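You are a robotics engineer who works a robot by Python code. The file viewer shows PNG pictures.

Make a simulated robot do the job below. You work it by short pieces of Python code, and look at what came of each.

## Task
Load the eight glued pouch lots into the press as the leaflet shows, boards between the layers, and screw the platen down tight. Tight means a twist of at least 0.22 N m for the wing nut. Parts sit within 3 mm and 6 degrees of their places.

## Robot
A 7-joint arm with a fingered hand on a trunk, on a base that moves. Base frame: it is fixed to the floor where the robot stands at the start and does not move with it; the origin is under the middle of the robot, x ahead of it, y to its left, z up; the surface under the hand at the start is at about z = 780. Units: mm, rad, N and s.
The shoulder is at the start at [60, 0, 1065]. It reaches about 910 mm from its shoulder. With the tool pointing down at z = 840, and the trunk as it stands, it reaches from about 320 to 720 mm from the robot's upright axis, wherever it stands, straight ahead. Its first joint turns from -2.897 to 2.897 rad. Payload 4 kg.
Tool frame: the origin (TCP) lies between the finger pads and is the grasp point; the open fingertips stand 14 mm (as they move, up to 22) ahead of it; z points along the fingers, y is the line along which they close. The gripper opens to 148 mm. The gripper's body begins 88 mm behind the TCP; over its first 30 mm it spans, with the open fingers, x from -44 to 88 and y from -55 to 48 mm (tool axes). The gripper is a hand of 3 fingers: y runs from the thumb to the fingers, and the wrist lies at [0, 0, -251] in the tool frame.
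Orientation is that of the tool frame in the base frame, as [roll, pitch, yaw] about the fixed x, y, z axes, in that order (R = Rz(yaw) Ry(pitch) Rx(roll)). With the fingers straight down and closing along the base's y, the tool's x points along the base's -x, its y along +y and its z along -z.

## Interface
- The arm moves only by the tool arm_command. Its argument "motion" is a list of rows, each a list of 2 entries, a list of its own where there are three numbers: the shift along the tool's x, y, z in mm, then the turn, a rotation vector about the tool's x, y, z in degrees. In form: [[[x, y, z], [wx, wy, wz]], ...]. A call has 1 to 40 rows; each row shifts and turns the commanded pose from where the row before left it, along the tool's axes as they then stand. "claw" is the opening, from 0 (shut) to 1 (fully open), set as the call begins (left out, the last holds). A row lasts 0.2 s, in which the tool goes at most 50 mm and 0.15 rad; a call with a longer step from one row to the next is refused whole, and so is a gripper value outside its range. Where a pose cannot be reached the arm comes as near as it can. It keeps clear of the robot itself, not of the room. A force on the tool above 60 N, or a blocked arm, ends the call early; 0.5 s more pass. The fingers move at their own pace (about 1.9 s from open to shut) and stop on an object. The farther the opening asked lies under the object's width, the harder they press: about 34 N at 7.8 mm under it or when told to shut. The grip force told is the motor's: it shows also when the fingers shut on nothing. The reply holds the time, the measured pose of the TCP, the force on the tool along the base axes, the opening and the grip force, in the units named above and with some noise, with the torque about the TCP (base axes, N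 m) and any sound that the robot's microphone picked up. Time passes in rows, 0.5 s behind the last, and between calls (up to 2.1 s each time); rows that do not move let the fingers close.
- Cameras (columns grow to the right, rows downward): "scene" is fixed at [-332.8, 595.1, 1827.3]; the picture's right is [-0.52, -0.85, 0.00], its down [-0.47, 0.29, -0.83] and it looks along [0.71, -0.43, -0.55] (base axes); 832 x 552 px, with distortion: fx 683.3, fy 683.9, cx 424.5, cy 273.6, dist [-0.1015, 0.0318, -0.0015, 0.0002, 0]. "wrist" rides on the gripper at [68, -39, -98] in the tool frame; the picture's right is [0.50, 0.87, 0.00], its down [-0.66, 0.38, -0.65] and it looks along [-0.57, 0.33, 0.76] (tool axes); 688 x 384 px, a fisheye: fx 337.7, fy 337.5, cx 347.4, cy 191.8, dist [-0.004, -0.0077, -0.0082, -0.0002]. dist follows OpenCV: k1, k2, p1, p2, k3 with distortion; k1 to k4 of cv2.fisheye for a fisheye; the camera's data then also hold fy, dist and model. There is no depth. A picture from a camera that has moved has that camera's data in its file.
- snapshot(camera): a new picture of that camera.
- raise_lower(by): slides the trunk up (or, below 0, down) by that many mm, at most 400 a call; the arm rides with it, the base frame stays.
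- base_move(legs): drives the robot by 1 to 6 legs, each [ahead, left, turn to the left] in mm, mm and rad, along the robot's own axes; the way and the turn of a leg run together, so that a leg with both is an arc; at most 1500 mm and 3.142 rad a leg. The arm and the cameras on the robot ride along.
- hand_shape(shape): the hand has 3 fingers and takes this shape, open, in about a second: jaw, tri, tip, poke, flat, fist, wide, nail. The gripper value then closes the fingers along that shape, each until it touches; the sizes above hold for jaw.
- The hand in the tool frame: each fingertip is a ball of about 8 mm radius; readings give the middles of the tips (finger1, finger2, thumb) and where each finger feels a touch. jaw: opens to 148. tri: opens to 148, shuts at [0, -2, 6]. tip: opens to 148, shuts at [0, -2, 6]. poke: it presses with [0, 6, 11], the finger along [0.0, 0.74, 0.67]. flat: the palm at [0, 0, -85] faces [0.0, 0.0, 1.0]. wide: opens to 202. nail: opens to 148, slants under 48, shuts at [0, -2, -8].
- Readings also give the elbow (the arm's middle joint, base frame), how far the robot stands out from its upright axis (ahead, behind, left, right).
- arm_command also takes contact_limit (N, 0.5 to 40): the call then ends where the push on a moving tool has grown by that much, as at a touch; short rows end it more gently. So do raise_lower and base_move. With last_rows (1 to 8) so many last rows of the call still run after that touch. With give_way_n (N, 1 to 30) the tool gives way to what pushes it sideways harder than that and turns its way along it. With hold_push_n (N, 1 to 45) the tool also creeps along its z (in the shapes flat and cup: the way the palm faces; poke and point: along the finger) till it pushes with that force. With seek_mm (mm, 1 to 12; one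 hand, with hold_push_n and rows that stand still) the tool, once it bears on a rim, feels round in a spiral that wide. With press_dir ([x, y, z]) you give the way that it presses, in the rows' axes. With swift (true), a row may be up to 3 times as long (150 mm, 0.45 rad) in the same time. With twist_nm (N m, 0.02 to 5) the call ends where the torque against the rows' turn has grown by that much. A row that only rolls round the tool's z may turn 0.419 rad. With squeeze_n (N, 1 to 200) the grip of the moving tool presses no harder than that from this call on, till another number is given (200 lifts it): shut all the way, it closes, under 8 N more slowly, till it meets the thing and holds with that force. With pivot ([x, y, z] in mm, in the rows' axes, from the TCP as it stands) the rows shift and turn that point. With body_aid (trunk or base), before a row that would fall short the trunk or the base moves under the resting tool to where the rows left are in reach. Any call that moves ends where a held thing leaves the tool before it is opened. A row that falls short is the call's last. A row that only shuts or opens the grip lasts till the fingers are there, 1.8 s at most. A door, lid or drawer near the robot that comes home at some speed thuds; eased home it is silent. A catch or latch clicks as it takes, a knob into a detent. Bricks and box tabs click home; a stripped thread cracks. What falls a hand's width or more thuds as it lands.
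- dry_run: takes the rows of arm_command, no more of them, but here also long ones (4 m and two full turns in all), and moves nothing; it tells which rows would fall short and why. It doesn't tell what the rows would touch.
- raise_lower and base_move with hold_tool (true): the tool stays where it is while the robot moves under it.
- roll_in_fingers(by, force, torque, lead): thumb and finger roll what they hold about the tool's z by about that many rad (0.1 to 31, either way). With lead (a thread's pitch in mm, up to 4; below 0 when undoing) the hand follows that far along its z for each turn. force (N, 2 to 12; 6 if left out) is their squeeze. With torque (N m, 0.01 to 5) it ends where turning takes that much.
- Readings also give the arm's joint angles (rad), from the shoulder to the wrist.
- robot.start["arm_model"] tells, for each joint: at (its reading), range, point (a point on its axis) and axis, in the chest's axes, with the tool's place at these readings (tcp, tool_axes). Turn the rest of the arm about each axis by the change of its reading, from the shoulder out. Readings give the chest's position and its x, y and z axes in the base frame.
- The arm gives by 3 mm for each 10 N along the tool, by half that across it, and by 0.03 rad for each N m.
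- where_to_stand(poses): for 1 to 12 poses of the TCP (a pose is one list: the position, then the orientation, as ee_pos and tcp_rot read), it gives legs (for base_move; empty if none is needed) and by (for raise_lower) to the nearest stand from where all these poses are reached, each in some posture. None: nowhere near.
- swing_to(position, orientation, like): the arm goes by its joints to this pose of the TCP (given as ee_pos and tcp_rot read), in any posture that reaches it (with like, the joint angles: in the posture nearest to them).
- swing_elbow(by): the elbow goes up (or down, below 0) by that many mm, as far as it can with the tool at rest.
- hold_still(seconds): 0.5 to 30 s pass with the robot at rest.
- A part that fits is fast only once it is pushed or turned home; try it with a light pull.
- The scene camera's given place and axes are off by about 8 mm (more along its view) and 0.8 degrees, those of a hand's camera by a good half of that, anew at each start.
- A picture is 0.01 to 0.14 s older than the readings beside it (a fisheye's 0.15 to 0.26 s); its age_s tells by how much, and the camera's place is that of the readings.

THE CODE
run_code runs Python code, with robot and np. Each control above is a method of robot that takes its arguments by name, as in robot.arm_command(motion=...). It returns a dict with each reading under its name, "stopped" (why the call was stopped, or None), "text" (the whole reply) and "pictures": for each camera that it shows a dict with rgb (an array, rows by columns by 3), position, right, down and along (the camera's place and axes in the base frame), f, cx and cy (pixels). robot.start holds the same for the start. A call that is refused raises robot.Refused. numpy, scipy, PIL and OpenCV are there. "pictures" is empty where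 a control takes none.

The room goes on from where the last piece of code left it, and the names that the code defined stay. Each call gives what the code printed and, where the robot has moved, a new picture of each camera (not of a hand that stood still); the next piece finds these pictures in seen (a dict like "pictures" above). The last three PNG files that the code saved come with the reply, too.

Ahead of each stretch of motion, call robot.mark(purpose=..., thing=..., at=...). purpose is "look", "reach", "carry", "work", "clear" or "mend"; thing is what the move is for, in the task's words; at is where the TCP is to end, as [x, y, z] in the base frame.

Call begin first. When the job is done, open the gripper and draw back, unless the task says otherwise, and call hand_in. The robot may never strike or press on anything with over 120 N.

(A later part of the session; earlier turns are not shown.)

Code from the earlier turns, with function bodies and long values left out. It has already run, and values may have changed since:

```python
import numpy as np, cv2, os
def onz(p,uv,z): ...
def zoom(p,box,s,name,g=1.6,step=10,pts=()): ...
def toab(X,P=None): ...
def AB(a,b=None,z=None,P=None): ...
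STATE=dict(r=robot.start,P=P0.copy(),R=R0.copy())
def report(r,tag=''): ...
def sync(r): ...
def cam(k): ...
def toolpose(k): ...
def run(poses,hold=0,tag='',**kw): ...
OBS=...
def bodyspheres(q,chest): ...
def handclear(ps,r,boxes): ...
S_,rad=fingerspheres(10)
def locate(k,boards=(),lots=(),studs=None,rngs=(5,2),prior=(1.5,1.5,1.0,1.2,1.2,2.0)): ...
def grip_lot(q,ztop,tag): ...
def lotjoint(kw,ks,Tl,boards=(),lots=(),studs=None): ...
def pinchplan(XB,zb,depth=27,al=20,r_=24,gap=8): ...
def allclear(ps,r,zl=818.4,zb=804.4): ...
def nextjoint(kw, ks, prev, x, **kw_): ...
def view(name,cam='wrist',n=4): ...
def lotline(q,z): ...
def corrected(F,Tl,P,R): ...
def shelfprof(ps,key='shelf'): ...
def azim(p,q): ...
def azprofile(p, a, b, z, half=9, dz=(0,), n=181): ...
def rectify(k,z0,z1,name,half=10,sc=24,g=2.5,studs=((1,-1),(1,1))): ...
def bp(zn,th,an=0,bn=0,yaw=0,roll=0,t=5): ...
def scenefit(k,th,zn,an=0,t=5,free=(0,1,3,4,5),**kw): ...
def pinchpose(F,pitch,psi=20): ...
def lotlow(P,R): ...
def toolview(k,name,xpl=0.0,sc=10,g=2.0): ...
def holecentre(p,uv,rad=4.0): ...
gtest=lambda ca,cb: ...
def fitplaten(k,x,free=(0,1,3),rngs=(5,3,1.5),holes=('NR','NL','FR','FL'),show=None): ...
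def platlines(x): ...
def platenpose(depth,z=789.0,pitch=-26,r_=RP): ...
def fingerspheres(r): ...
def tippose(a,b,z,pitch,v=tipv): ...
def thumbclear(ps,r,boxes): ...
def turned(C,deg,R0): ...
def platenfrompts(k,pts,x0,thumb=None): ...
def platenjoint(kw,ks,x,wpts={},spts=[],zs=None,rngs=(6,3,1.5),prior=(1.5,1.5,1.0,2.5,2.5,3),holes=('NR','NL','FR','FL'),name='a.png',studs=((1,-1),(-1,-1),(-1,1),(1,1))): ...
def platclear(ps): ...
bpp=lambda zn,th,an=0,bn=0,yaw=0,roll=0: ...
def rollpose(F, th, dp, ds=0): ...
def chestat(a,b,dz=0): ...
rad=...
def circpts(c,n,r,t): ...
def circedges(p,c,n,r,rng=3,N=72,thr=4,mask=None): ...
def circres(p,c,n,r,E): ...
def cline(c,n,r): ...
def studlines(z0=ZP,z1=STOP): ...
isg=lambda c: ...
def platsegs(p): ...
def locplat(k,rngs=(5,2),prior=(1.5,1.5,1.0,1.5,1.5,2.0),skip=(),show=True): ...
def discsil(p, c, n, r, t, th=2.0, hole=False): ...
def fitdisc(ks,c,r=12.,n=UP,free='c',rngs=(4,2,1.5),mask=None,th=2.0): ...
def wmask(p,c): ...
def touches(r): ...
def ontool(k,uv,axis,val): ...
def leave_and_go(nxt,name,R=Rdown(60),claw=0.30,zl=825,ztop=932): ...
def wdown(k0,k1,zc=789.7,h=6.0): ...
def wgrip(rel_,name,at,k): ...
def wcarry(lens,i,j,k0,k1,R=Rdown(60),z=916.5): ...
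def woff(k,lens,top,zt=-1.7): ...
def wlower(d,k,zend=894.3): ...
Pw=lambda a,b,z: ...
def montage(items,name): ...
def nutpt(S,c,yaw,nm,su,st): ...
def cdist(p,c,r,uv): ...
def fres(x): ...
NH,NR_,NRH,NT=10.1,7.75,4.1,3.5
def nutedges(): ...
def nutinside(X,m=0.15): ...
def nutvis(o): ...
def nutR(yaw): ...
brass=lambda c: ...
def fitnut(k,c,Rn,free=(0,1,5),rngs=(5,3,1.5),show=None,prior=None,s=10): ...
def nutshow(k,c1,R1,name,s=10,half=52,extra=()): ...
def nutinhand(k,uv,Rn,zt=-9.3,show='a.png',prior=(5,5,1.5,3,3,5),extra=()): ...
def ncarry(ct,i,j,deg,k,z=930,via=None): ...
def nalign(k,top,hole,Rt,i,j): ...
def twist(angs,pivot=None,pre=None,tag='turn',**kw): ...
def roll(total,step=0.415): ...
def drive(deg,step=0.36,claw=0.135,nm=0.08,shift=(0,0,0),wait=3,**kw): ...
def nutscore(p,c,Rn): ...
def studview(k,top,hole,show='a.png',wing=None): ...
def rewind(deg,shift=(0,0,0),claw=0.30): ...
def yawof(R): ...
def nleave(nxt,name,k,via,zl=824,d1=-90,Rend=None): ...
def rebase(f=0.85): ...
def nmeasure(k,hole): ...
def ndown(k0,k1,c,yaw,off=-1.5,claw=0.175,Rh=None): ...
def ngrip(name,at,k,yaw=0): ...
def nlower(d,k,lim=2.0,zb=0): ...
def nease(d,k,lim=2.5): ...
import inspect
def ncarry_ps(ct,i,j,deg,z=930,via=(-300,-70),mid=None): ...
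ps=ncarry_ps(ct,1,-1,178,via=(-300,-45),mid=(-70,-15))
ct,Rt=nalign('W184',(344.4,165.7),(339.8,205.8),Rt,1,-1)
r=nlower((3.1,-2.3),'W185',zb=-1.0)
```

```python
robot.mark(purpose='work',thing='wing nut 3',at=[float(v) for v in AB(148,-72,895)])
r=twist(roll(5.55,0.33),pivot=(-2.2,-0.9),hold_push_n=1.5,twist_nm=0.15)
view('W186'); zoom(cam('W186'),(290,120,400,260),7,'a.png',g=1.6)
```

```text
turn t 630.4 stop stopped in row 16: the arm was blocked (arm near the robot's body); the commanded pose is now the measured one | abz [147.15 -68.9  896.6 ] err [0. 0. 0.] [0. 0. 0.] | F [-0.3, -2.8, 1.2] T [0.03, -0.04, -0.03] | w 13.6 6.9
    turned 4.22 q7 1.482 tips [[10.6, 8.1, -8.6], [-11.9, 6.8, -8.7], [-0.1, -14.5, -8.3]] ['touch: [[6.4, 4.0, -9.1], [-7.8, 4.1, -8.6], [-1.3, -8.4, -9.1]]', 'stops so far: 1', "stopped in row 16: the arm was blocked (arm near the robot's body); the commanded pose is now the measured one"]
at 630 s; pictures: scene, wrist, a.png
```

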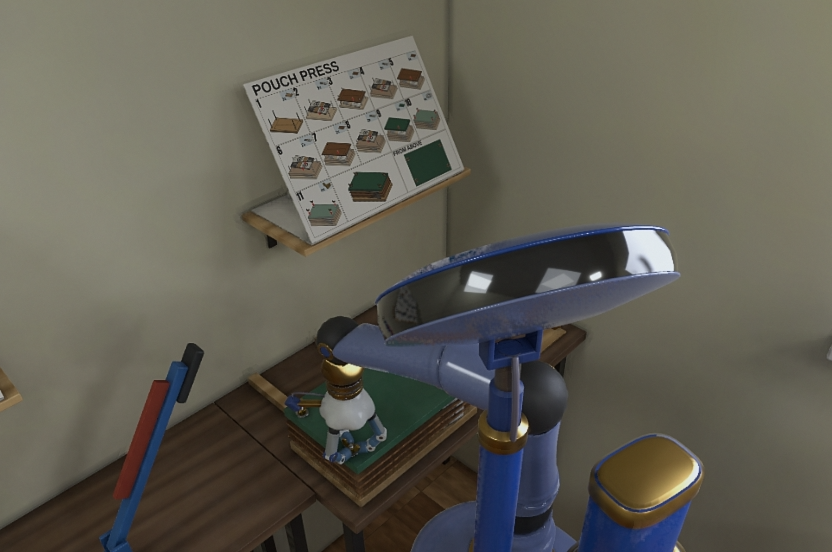

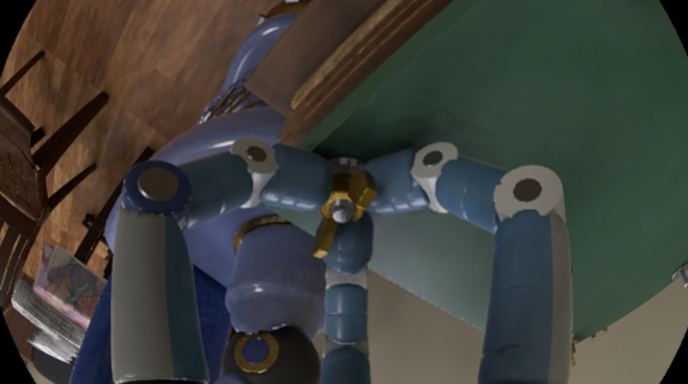

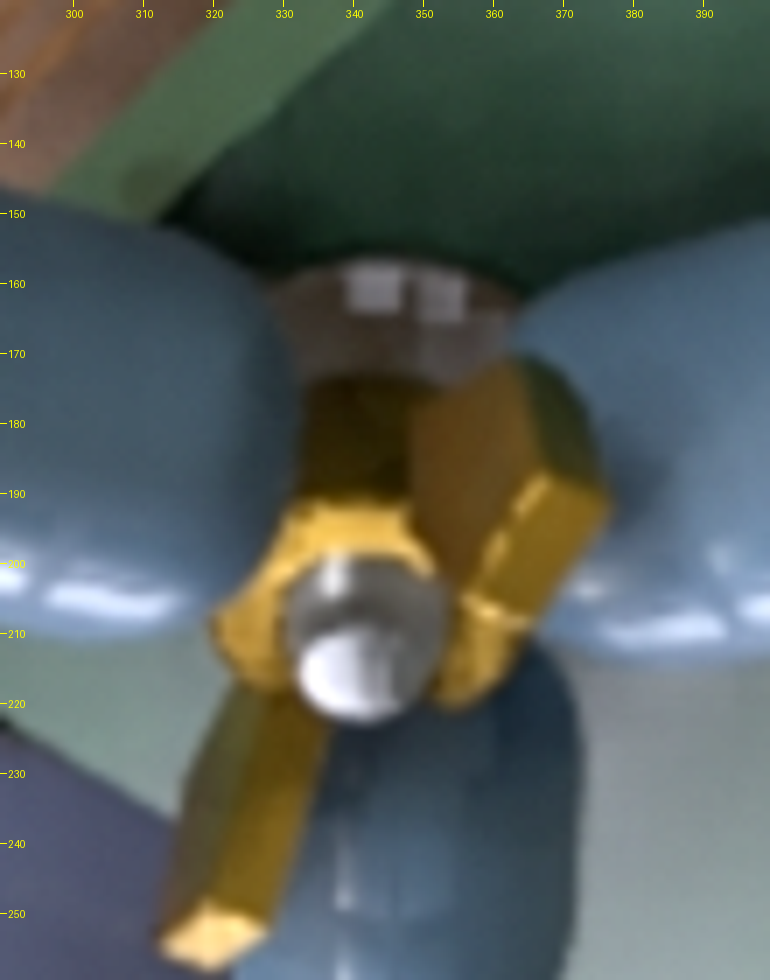

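```python
r=STATE['r']; print(r['text'])
for ang in(-4.2,-5.0,1.0):
    rows=[[[0,0,0],[0,0,float(np.degrees(a))]] for a in roll(ang)]
    print(ang,robot.dry_run(motion=rows)['text'][:600])
d_,wd=studview('W186',(340.8,215.5),(341.5,207.5),'a.png',wing=0)
```

```text
clock: 630.4
ee_pos: [443.1, 285.2, 896.6]
tcp_rot: [-3.137, 0.0, 0.501]
wrist_force: [-0.3, -2.8, 1.2]
wrist_torque: [0.03, -0.04, -0.03]
width: 13.6
gripper_force: 6.9
shape: nail
fingertips: [[10.6, 8.1, -8.6], [-11.9, 6.8, -8.7], [-0.1, -14.5, -8.3]]
touch: [[6.4, 4.0, -9.1], [-7.8, 4.1, -8.6], [-1.3, -8.4, -9.1]]
joint angles: [0.436, -0.323, 0.935, 2.035, 0.271, 1.312, 1.482]
elbow: [151.0, 146.1, 1195.6]
joints allow a turn about the tool's z of: [0.175, -4.712]
trunk travel left (down, up): [-305.0, 285.0]
robot x, y, heading: [157.7, 85.7, 0.007]
stands out: [353.0, 318.0, 326.0, 322.0]
chest position: [157.9, 83.3, 869.1]
chest axes: [[1.0, 0.0073, 0.0], [-0.0073, 1.0, 0.0001], [0.0, -0.0001, 1.0]]
stops so far: 1
stopped in row 16: the arm was blocked (arm near the robot's body); the commanded pose is now the measured one
-4.2 every row is in reach
fingertips at the last pose, as now bent (base frame): [[434.0, 274.0, 905.0], [435.0, 297.0, 905.0], [457.0, 285.0, 905.0]]
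-5.0 every row is in reach
fingertips at the last pose, as now bent (base frame): [[444.0, 272.0, 905.0], [429.0, 289.0, 905.0], [453.0, 296.0, 905.0]]
1.0 every row is in reach
fingertips at the last pose, as now bent (base frame): [[448.0, 273.0, 905.0], [428.0, 285.0, 905.0], [449.0, 298.0, 905.0]]
nut [146.83 -71.97 896.73] yaw 12.7 tilt a,b [0. 0.] n 123 res 0.29
W186 stud-tool ab [ 0.37 -1.85] stud out of nut 3.7 gap 3.6 wing dir in tool 0.6
at 630 s; pictures: scene, wrist, a.png
```

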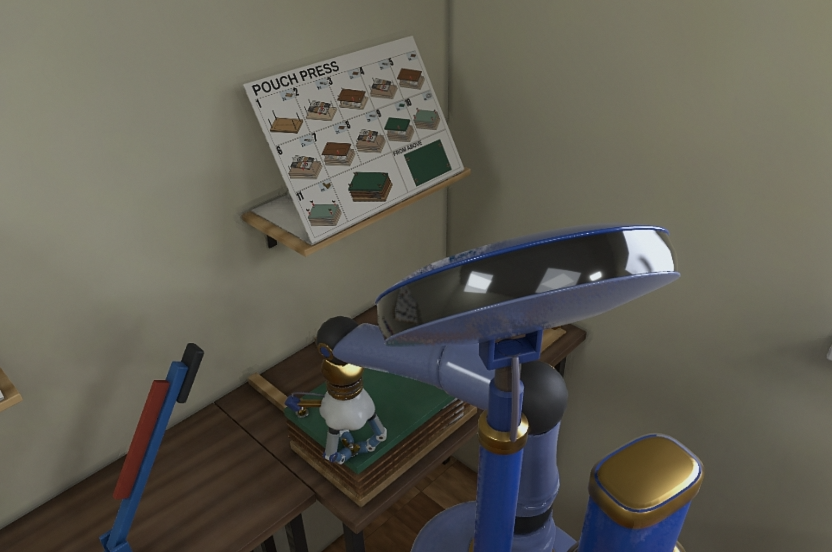

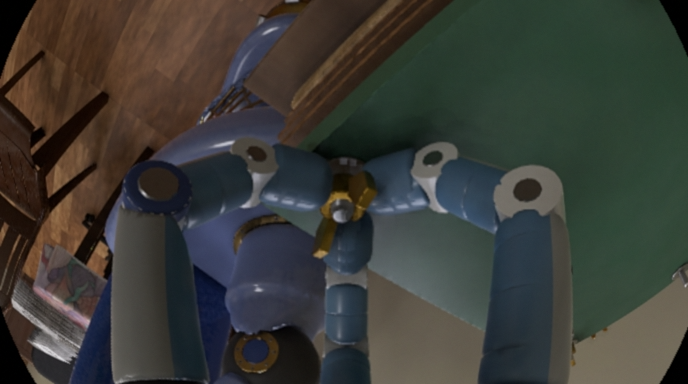

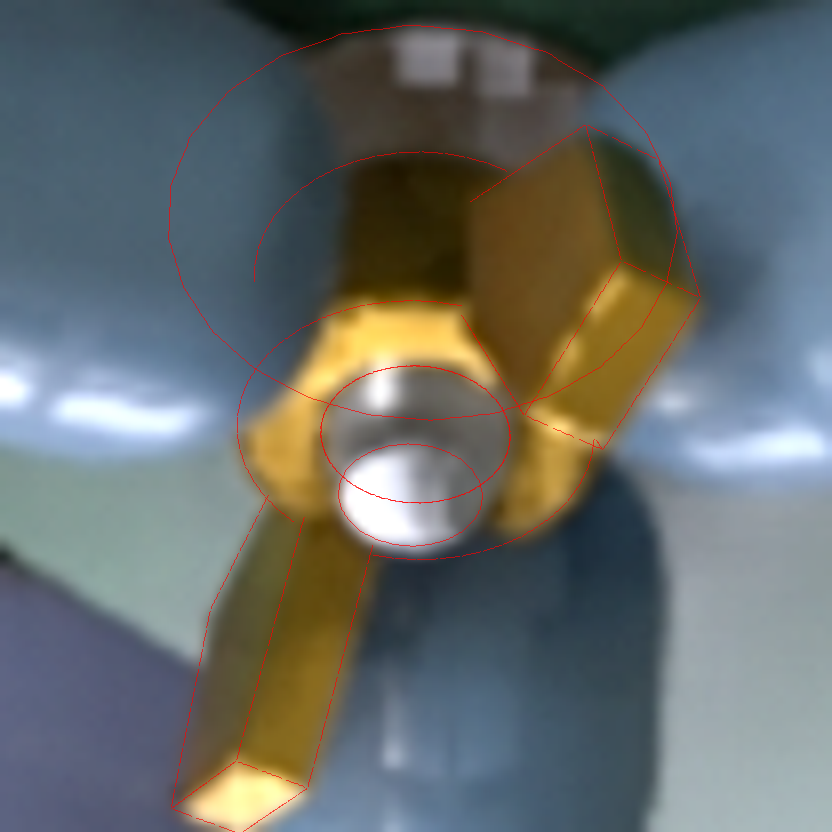

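```python
r=rewind(240,shift=(0.3,-1.8,0.8))
robot.mark(purpose='work',thing='wing nut 3 (room for the elbow)',at=[float(v) for v in STATE['P']])
r=robot.base_move(legs=[[-62,-43,0]],hold_tool=True); sync(r); report(r,'base'); print(r['joint angles'],r['elbow'],r['robot x, y, heading'],r['stopped'],touches(r))
view('W187'); zoom(cam('W187'),(290,120,400,260),7,'a.png',g=1.6)
```

```text
rewind t 634.9 stop None | abz [147.41 -71.73 898.1 ] err [0. 0. 0.] [0. 0. 0.] | F [-0.4, -0.6, -0.6] T [0.01, -0.04, 0.02] | w 43.3 0.0
    q7 -2.459 [[25.6, 14.9, -7.4], [-25.5, 14.7, -7.4], [0.1, -30.1, -8.3]] [None, None, None]
base t 637.2 stop None | abz [148.67 -73.66 897.4 ] err [0. 0. 0.] [0. 0. 0.] | F [-0.3, 0.1, 0.8] T [0.04, 0.0, 0.01] | w 43.3 0.1
[-0.349, 0.058, 0.37, 1.801, -0.021, 1.288, -2.388] [197.7, 69.4, 1204.3] [94.0, 40.1, 0.005] None [None, None, None]
at 637 s; pictures: scene, wrist, a.png
```

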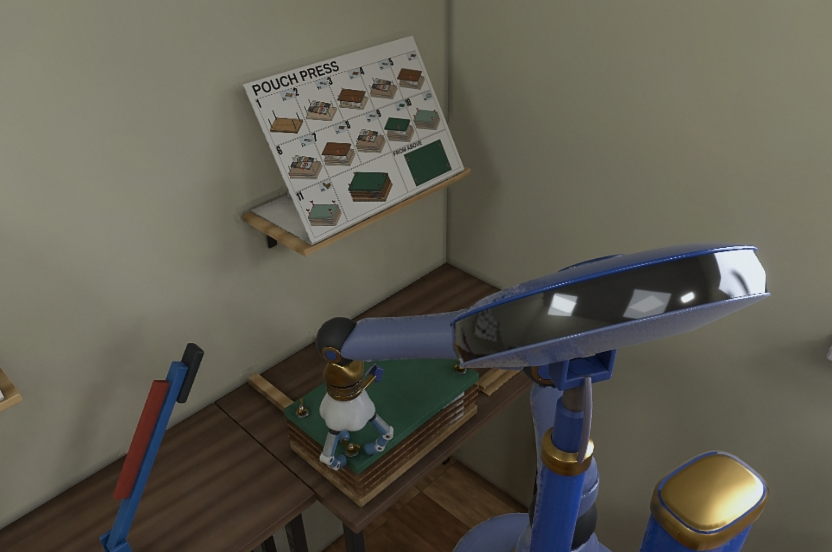

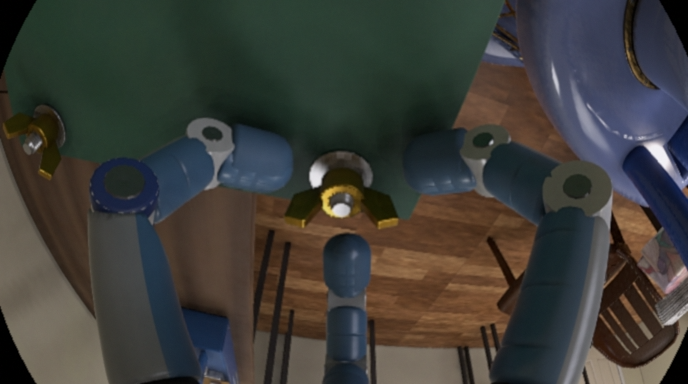

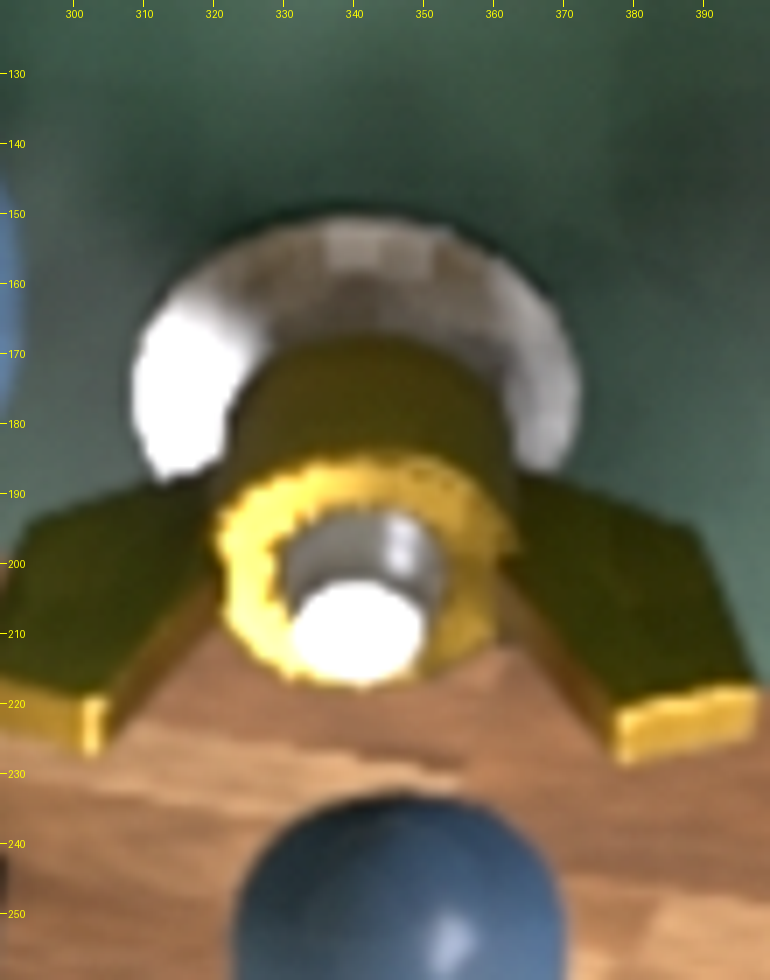

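```python
d_,wd=studview('W187',(340.6,209.8),(341,200.5),'a.png',wing=60)
print(toab(np.r_[STATE['r']['robot x, y, heading'][:2],0]))
```

```text
nut [146.81 -71.29 896.61] yaw -167.3 tilt a,b [0. 0.] n 179 res 0.29
W187 stud-tool ab [0.13 1.71] stud out of nut 3.8 gap 3.5 wing dir in tool 60.6
[   3.86 -470.66    0.  ]
at 637 s; pictures: a.png
```

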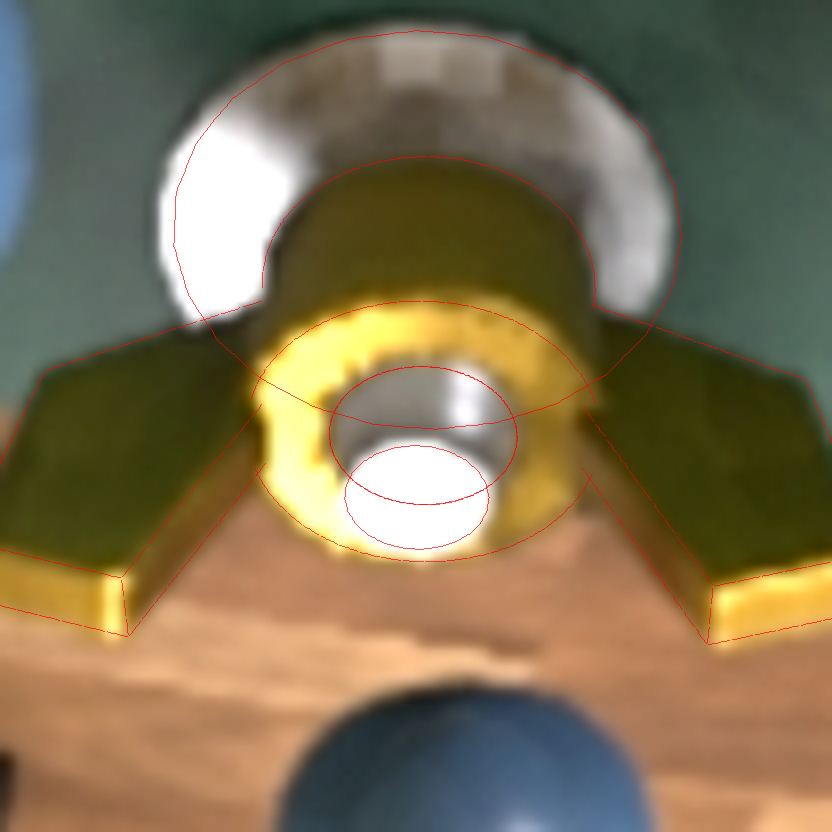

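```python
robot.mark(purpose='work',thing='wing nut 3',at=[float(v) for v in AB(148,-72,896)])
r=drive(305,step=0.36,claw=0.0,squeeze_n=4,wait=4,nm=0.11,shift=(0.1,1.2,-0.3))
print(r['joint angles'],r['elbow'])
view('W188'); zoom(cam('W188'),(290,120,400,260),7,'a.png',g=1.6)
```

```text
drive t 641.0 stop stopped in row 13: the held thing left the tool; the commanded pose is now the measured one | abz [147.99 -70.84 896.2 ] err [0. 0. 0.] [0. 0. 0.] | F [-0.7, -0.2, 0.7] T [-0.02, -0.03, 0.0] | w 19.0 4.1
    turned 127 q7 -0.166 [[13.8, 7.4, -8.9], [-12.3, 6.8, -8.0], [0.1, -19.0, -9.9]] [[7.8, 11.1, -9.0], [-8.2, 1.6, -7.7], [-6.4, -16.1, -10.2]] []
[-0.415, 0.065, 0.302, 1.794, -0.021, 1.29, -0.166] [201.8, 72.7, 1205.7]
at 641 s; pictures: scene, wrist, a.png
```

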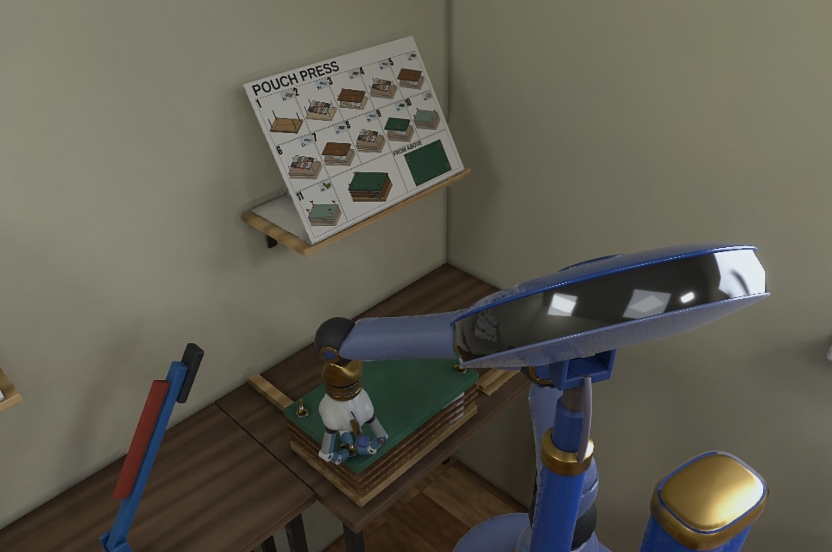

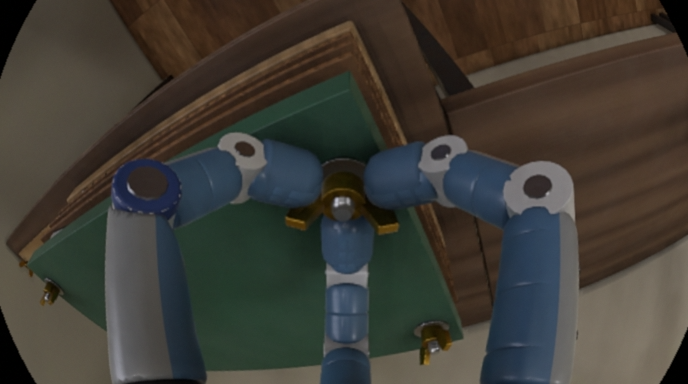

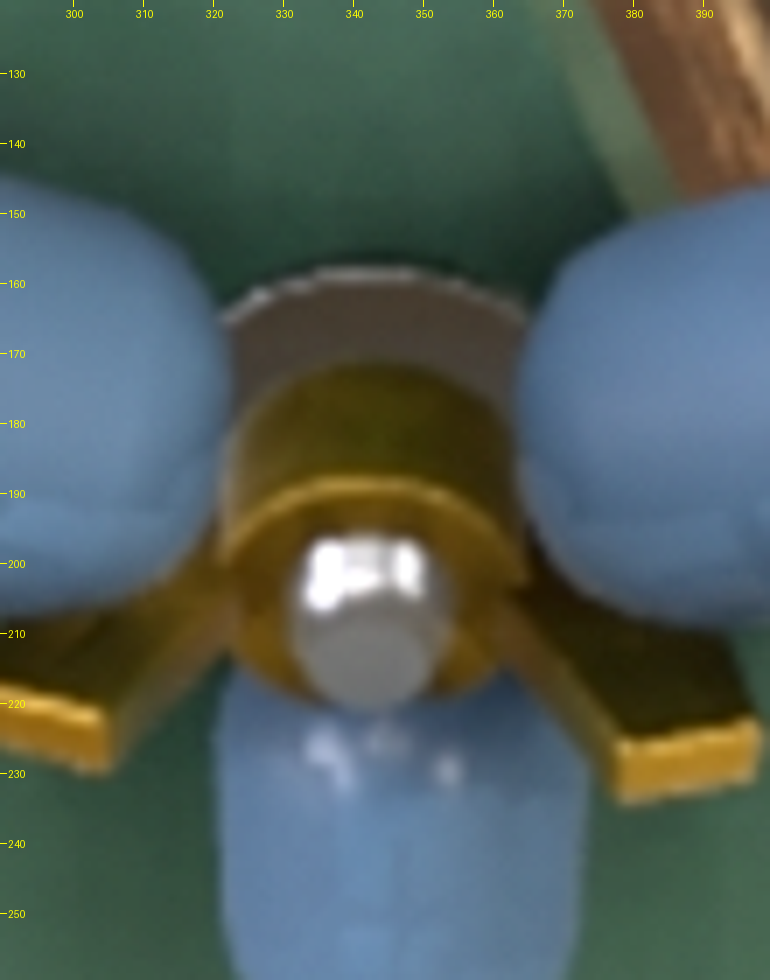

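```python
r=drive(175,step=0.36,claw=0.0,squeeze_n=7,wait=1,nm=0.11,shift=(0,0,0))
print(r['joint angles'],r['elbow'])
view('W189'); zoom(cam('W189'),(290,120,400,260),7,'a.png',g=1.6)
```

```text
drive t 643.6 stop None | abz [146.7  -71.41 896.1 ] err [0. 0. 0.] [0. 0. 0.] | F [-2.1, -3.8, 0.5] T [0.02, 0.0, 0.04] | w 17.2 6.7
    turned 175 q7 2.885 [[13.7, 5.8, -9.8], [-10.9, 8.0, -7.6], [-0.5, -16.5, -9.7]] [[8.9, 9.5, -10.2], [-6.4, 4.6, -7.7], [-5.8, -12.0, -8.7]] []
[-0.51, 0.059, 0.204, 1.801, -0.017, 1.286, 2.885] [201.1, 76.6, 1201.1]
at 644 s; pictures: scene, wrist, a.png
```

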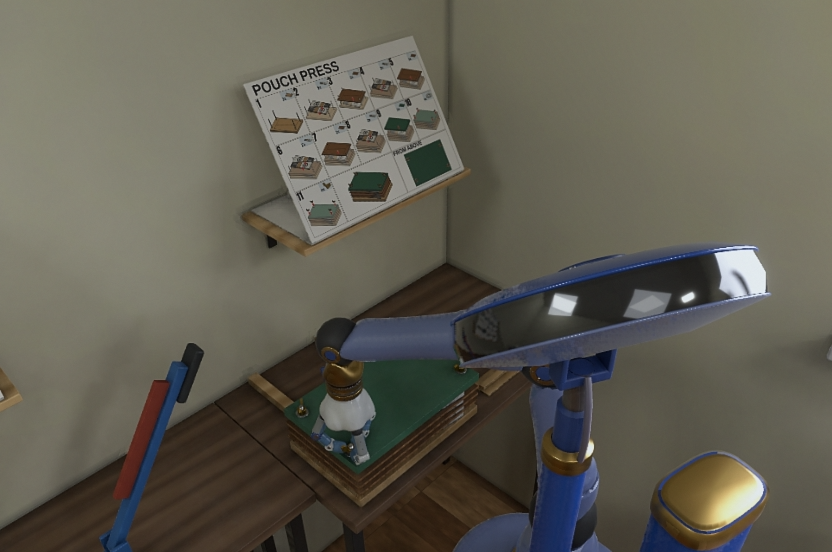

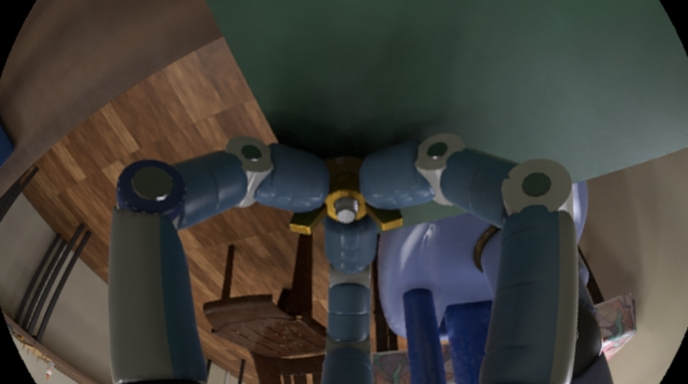

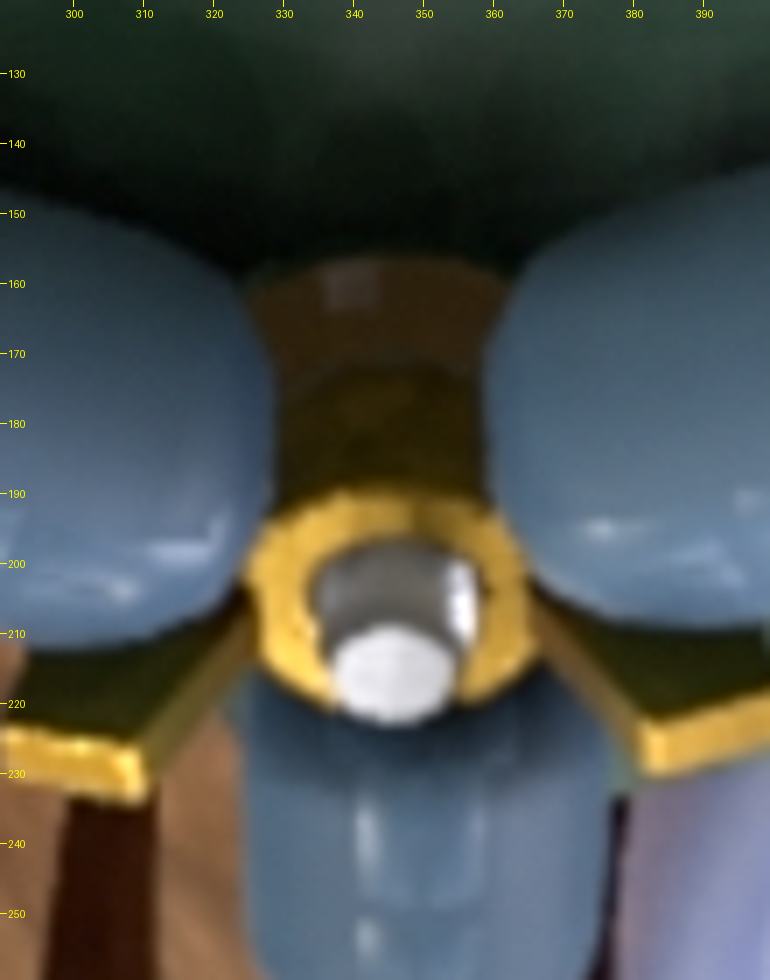

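```python
r=rewind(303,shift=(0.3,-0.6,0.6))
view('W190'); zoom(cam('W190'),(290,120,400,260),7,'b.png',g=1.6)
r=drive(303,step=0.36,claw=0.0,squeeze_n=5,wait=4,nm=0.11,shift=(0,0,-0.4))
view('W191'); zoom(cam('W191'),(290,120,400,260),7,'a.png',g=1.6)
```

```text
rewind t 648.5 stop None | abz [149.07 -70.23 897.5 ] err [0. 0. 0.] [0. 0. 0.] | F [0.5, -0.5, -0.2] T [0.04, 0.0, 0.01] | w 47.1 0.0
    q7 -2.398 [[25.8, 14.7, -7.7], [-26.0, 15.6, -8.7], [0.0, -29.5, -7.6]] [None, None, None]
drive t 654.3 stop None | abz [147.3  -72.07 896.1 ] err [0. 0. 0.] [0. 0. 0.] | F [-2.9, -1.8, -0.5] T [0.01, 0.03, 0.03] | w 10.3 5.1
    turned 302 q7 2.88 [[12.2, 8.8, -8.6], [-10.0, 8.2, -7.8], [-0.2, -13.5, -8.3]] [[6.5, 4.8, -8.1], [-6.9, 4.6, -7.0], [1.8, -8.0, -7.7]] []
at 654 s; pictures: scene, wrist, b.png, a.png
```

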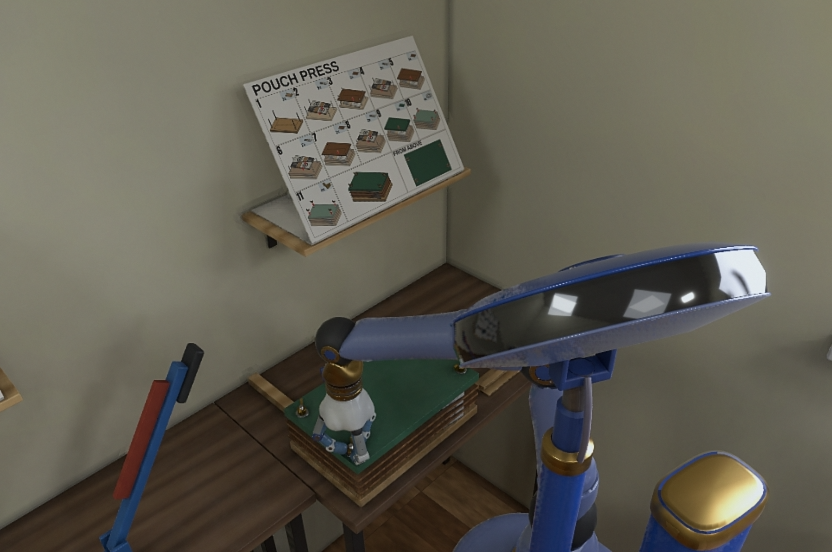

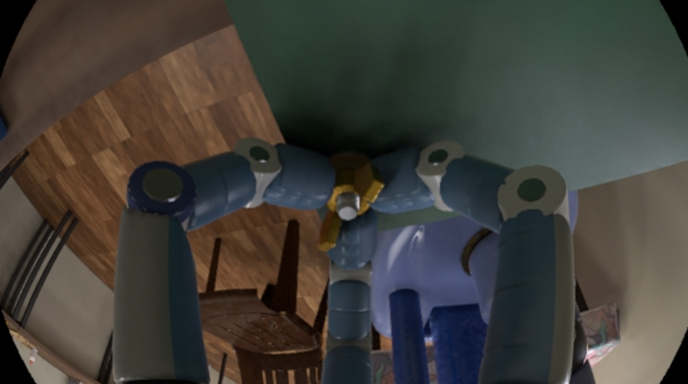

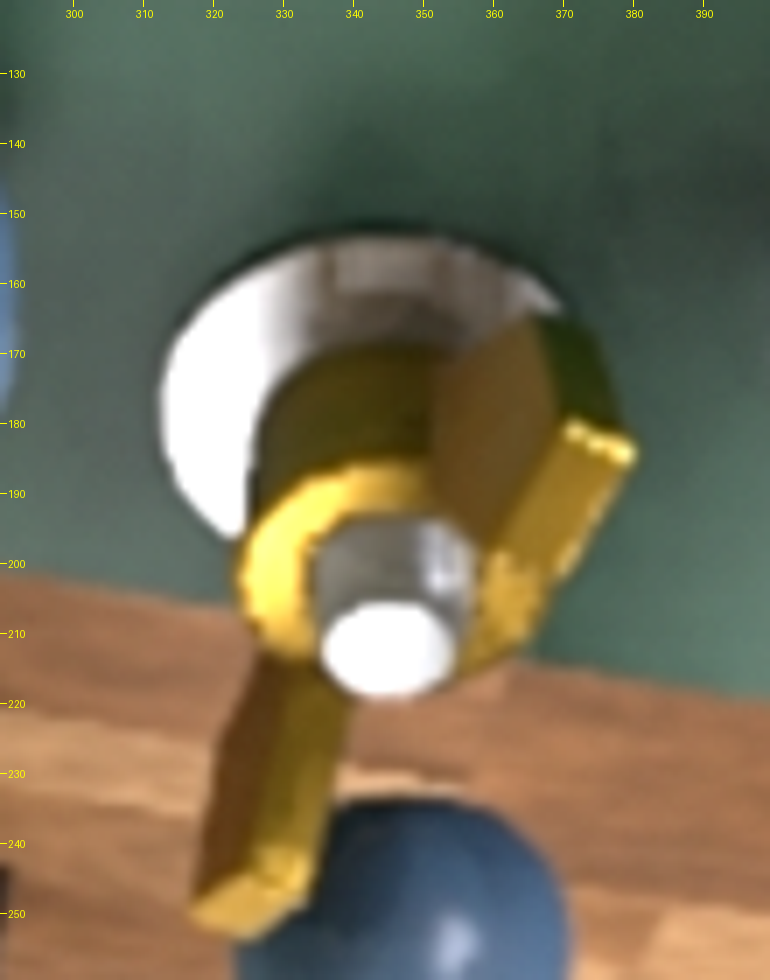

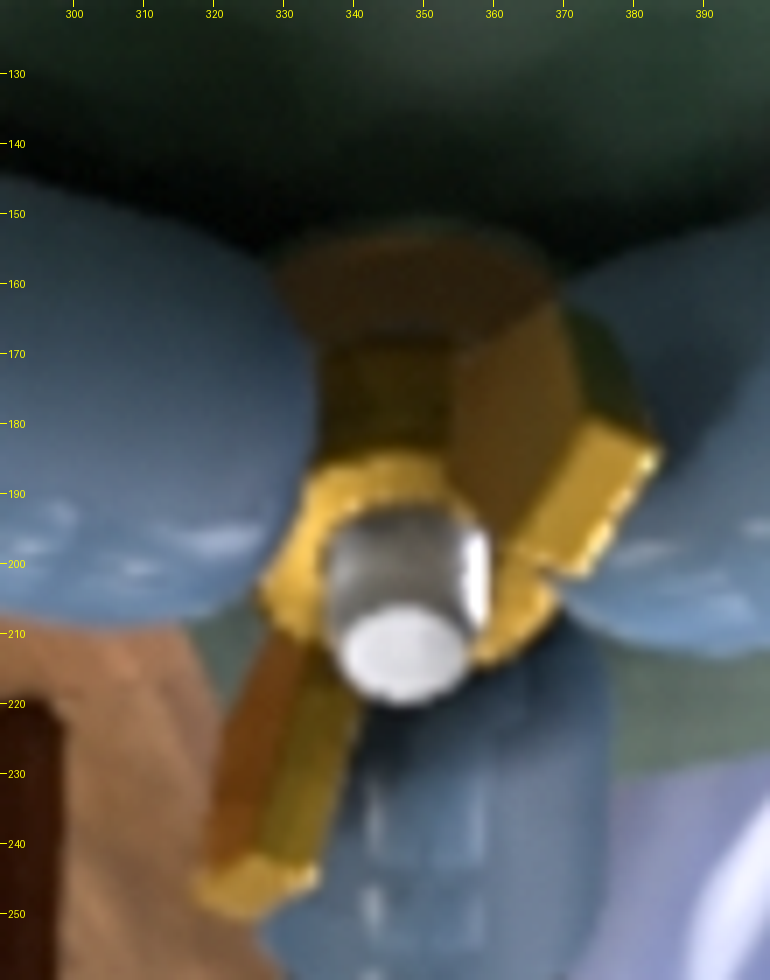

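```python
r=rewind(300,shift=(-0.3,0,0.4))
view('W192'); zoom(cam('W192'),(290,120,400,260),7,'b.png',g=1.6)
r=drive(300,step=0.33,claw=0.0,squeeze_n=6,wait=4,nm=0.11,shift=(0,0,-0.6))
view('W193'); zoom(cam('W193'),(290,120,400,260),7,'a.png',g=1.6)
```

```text
rewind t 659.2 stop None | abz [148.05 -72.17 897.3 ] err [0. 0. 0.] [0. 0. 0.] | F [0.5, -0.5, 0.8] T [0.0, -0.03, -0.04] | w 47.0 0.1
    q7 -2.346 [[25.7, 14.9, -8.2], [-26.1, 14.2, -7.9], [-0.5, -29.6, -8.5]] [None, None, None]
drive t 665.2 stop None | abz [147.48 -71.6  896.7 ] err [0. 0. 0.] [0. 0. 0.] | F [-2.0, -1.7, 0.0] T [0.03, -0.02, 0.01] | w 14.6 6.5
    turned 300 q7 2.885 [[11.8, 6.0, -8.0], [-11.9, 5.8, -9.3], [0.3, -16.3, -8.9]] [[7.7, 3.4, -8.1], [-5.6, 5.8, -7.9], [4.6, -14.2, -9.5]] []
at 665 s; pictures: scene, wrist, b.png, a.png
```

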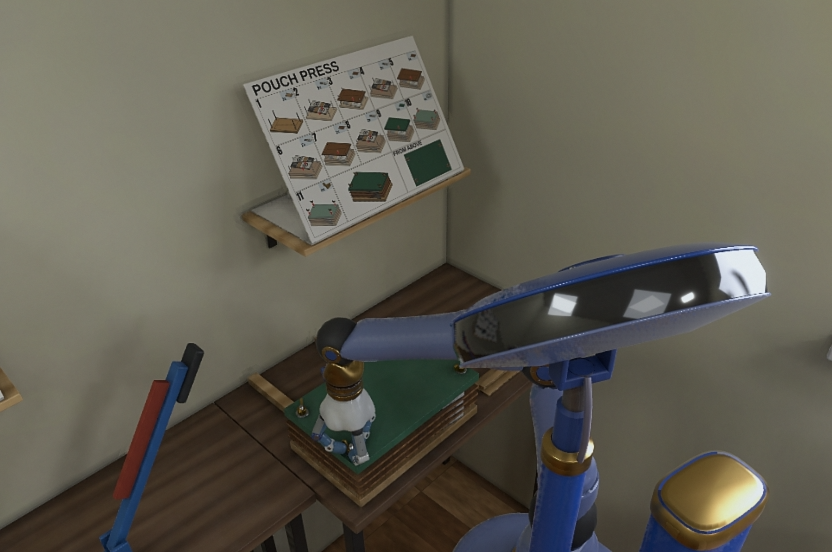

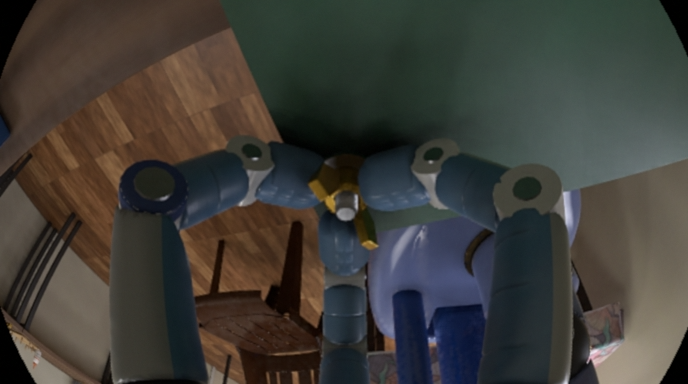

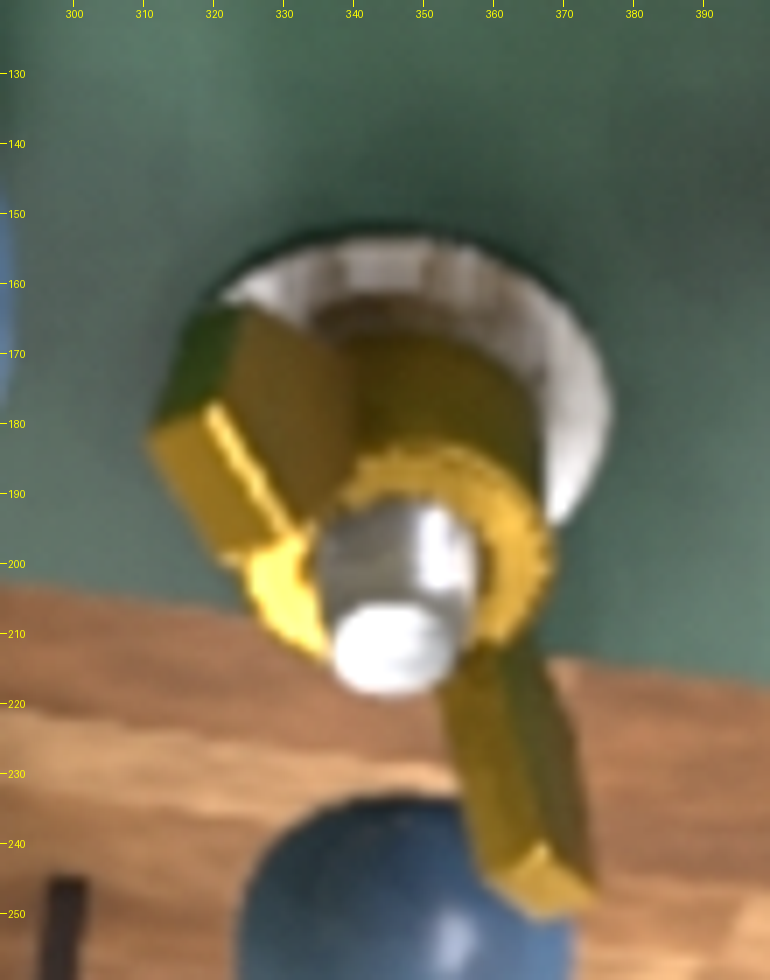

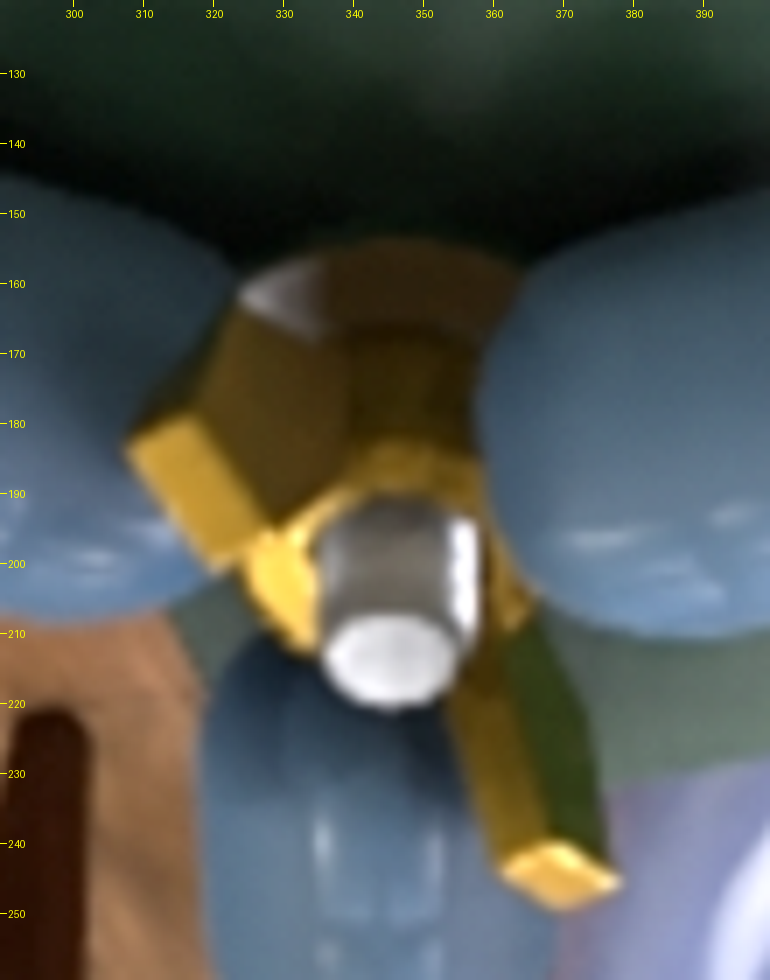

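```python
zoom(cam('W181'),(160,170,300,384),5,'a.png',g=1.6)
zoom(cam('W182'),(380,170,500,310),7,'b.png',g=1.8)
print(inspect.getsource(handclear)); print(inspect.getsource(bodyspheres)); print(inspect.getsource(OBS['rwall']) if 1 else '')
```

```text
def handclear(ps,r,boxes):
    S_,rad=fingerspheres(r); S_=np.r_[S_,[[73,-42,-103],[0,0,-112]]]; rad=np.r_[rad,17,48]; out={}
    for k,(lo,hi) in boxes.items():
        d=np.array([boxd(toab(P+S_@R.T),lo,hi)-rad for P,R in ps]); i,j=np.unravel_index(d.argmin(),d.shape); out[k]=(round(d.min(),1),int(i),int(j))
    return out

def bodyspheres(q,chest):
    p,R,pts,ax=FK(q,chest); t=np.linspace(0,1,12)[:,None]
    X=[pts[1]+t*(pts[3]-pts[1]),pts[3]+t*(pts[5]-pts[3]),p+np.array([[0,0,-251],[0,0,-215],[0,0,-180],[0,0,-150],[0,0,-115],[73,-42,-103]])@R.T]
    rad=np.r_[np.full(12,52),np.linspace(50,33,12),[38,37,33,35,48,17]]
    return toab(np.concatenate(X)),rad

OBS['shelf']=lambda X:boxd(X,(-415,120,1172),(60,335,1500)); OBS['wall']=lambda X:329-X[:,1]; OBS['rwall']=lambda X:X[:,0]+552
at 665 s; pictures: a.png, b.png
```

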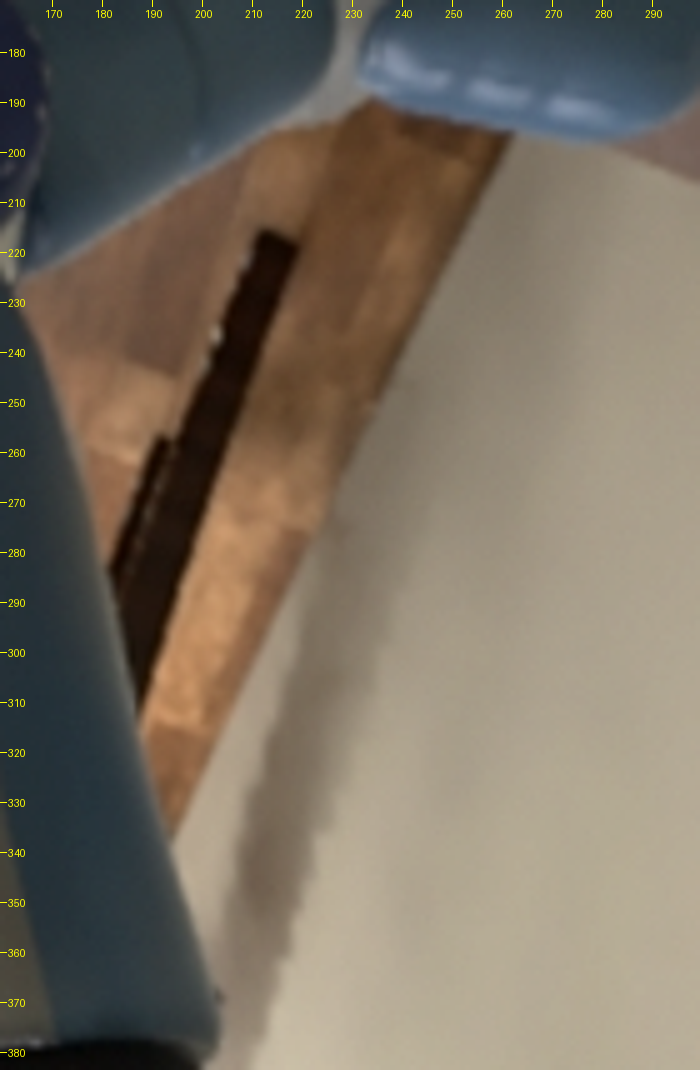

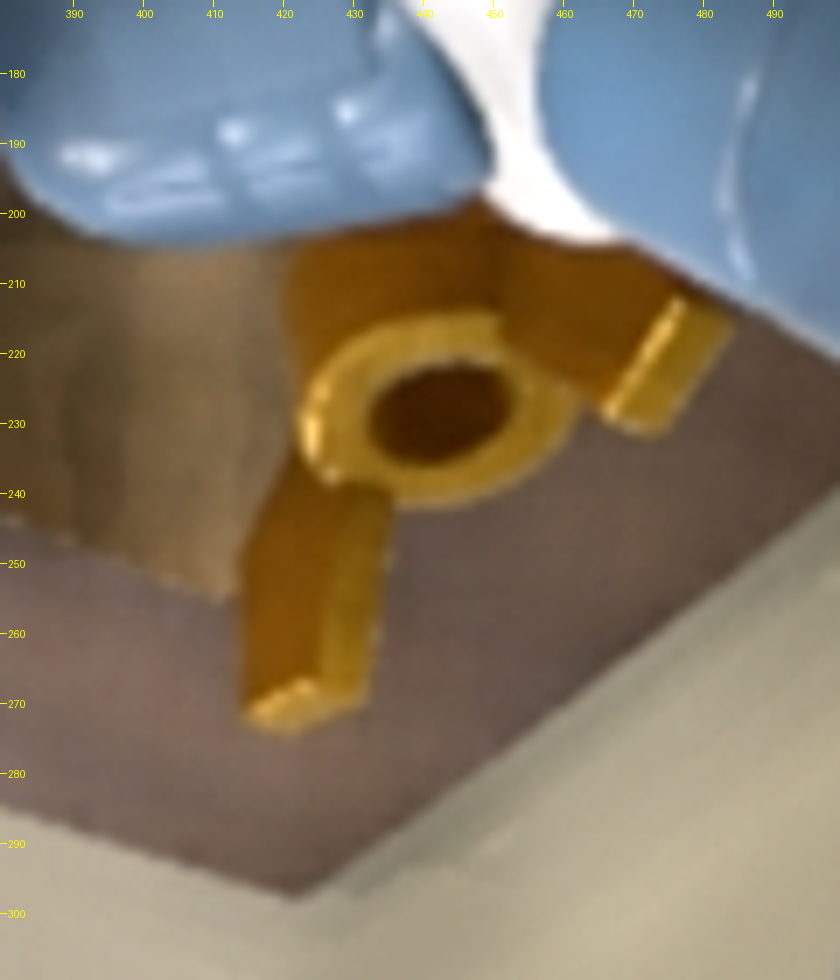

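```python
p=cam('W181')
for uv in[(262,196),(246,225),(223,276),(194,338)]: print(uv,toab(onz(p,uv,0)[0]))
p=cam('W182'); P,R=toolpose('W182'); zb=786.05
c4=onz(p,(442.3,228.6),zb+NH)[0]-[0,0,NH]; c4,R4=fitnut('W182',c4,nutR(0),free=(0,1,5),show='b.png',s=7); print(toab(c4))
for uv in[(422,298),(499,238),(575,150),(660,65)]: print(uv,toab(onz(p,uv,782)[0]))
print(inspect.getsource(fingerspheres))
r=STATE['r']; S_,rad=fingerspheres(r); print(np.c_[S_,rad].round(1))
```

```text
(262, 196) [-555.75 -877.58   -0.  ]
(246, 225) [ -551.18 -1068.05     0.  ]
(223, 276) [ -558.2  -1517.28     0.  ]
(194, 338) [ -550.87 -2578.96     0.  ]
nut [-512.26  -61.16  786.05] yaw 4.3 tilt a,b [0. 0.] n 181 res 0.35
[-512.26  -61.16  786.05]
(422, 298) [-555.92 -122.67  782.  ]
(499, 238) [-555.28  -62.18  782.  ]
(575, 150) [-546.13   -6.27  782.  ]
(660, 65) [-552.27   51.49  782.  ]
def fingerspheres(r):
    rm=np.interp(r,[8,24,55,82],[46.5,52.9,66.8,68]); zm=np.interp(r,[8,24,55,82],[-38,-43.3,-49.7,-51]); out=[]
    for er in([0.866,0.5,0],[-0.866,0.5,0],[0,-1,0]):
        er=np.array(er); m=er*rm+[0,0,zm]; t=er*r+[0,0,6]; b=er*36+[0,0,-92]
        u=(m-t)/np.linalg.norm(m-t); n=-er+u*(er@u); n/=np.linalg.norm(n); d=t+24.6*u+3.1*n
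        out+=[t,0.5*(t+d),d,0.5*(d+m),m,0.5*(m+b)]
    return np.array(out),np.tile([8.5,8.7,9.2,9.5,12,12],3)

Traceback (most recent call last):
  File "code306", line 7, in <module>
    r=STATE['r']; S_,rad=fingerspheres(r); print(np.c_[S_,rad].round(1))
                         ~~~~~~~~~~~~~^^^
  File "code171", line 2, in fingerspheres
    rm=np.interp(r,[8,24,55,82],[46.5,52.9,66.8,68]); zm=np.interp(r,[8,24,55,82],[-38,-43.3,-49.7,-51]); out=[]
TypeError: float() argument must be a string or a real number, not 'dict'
at 665 s; pictures: b.png
```

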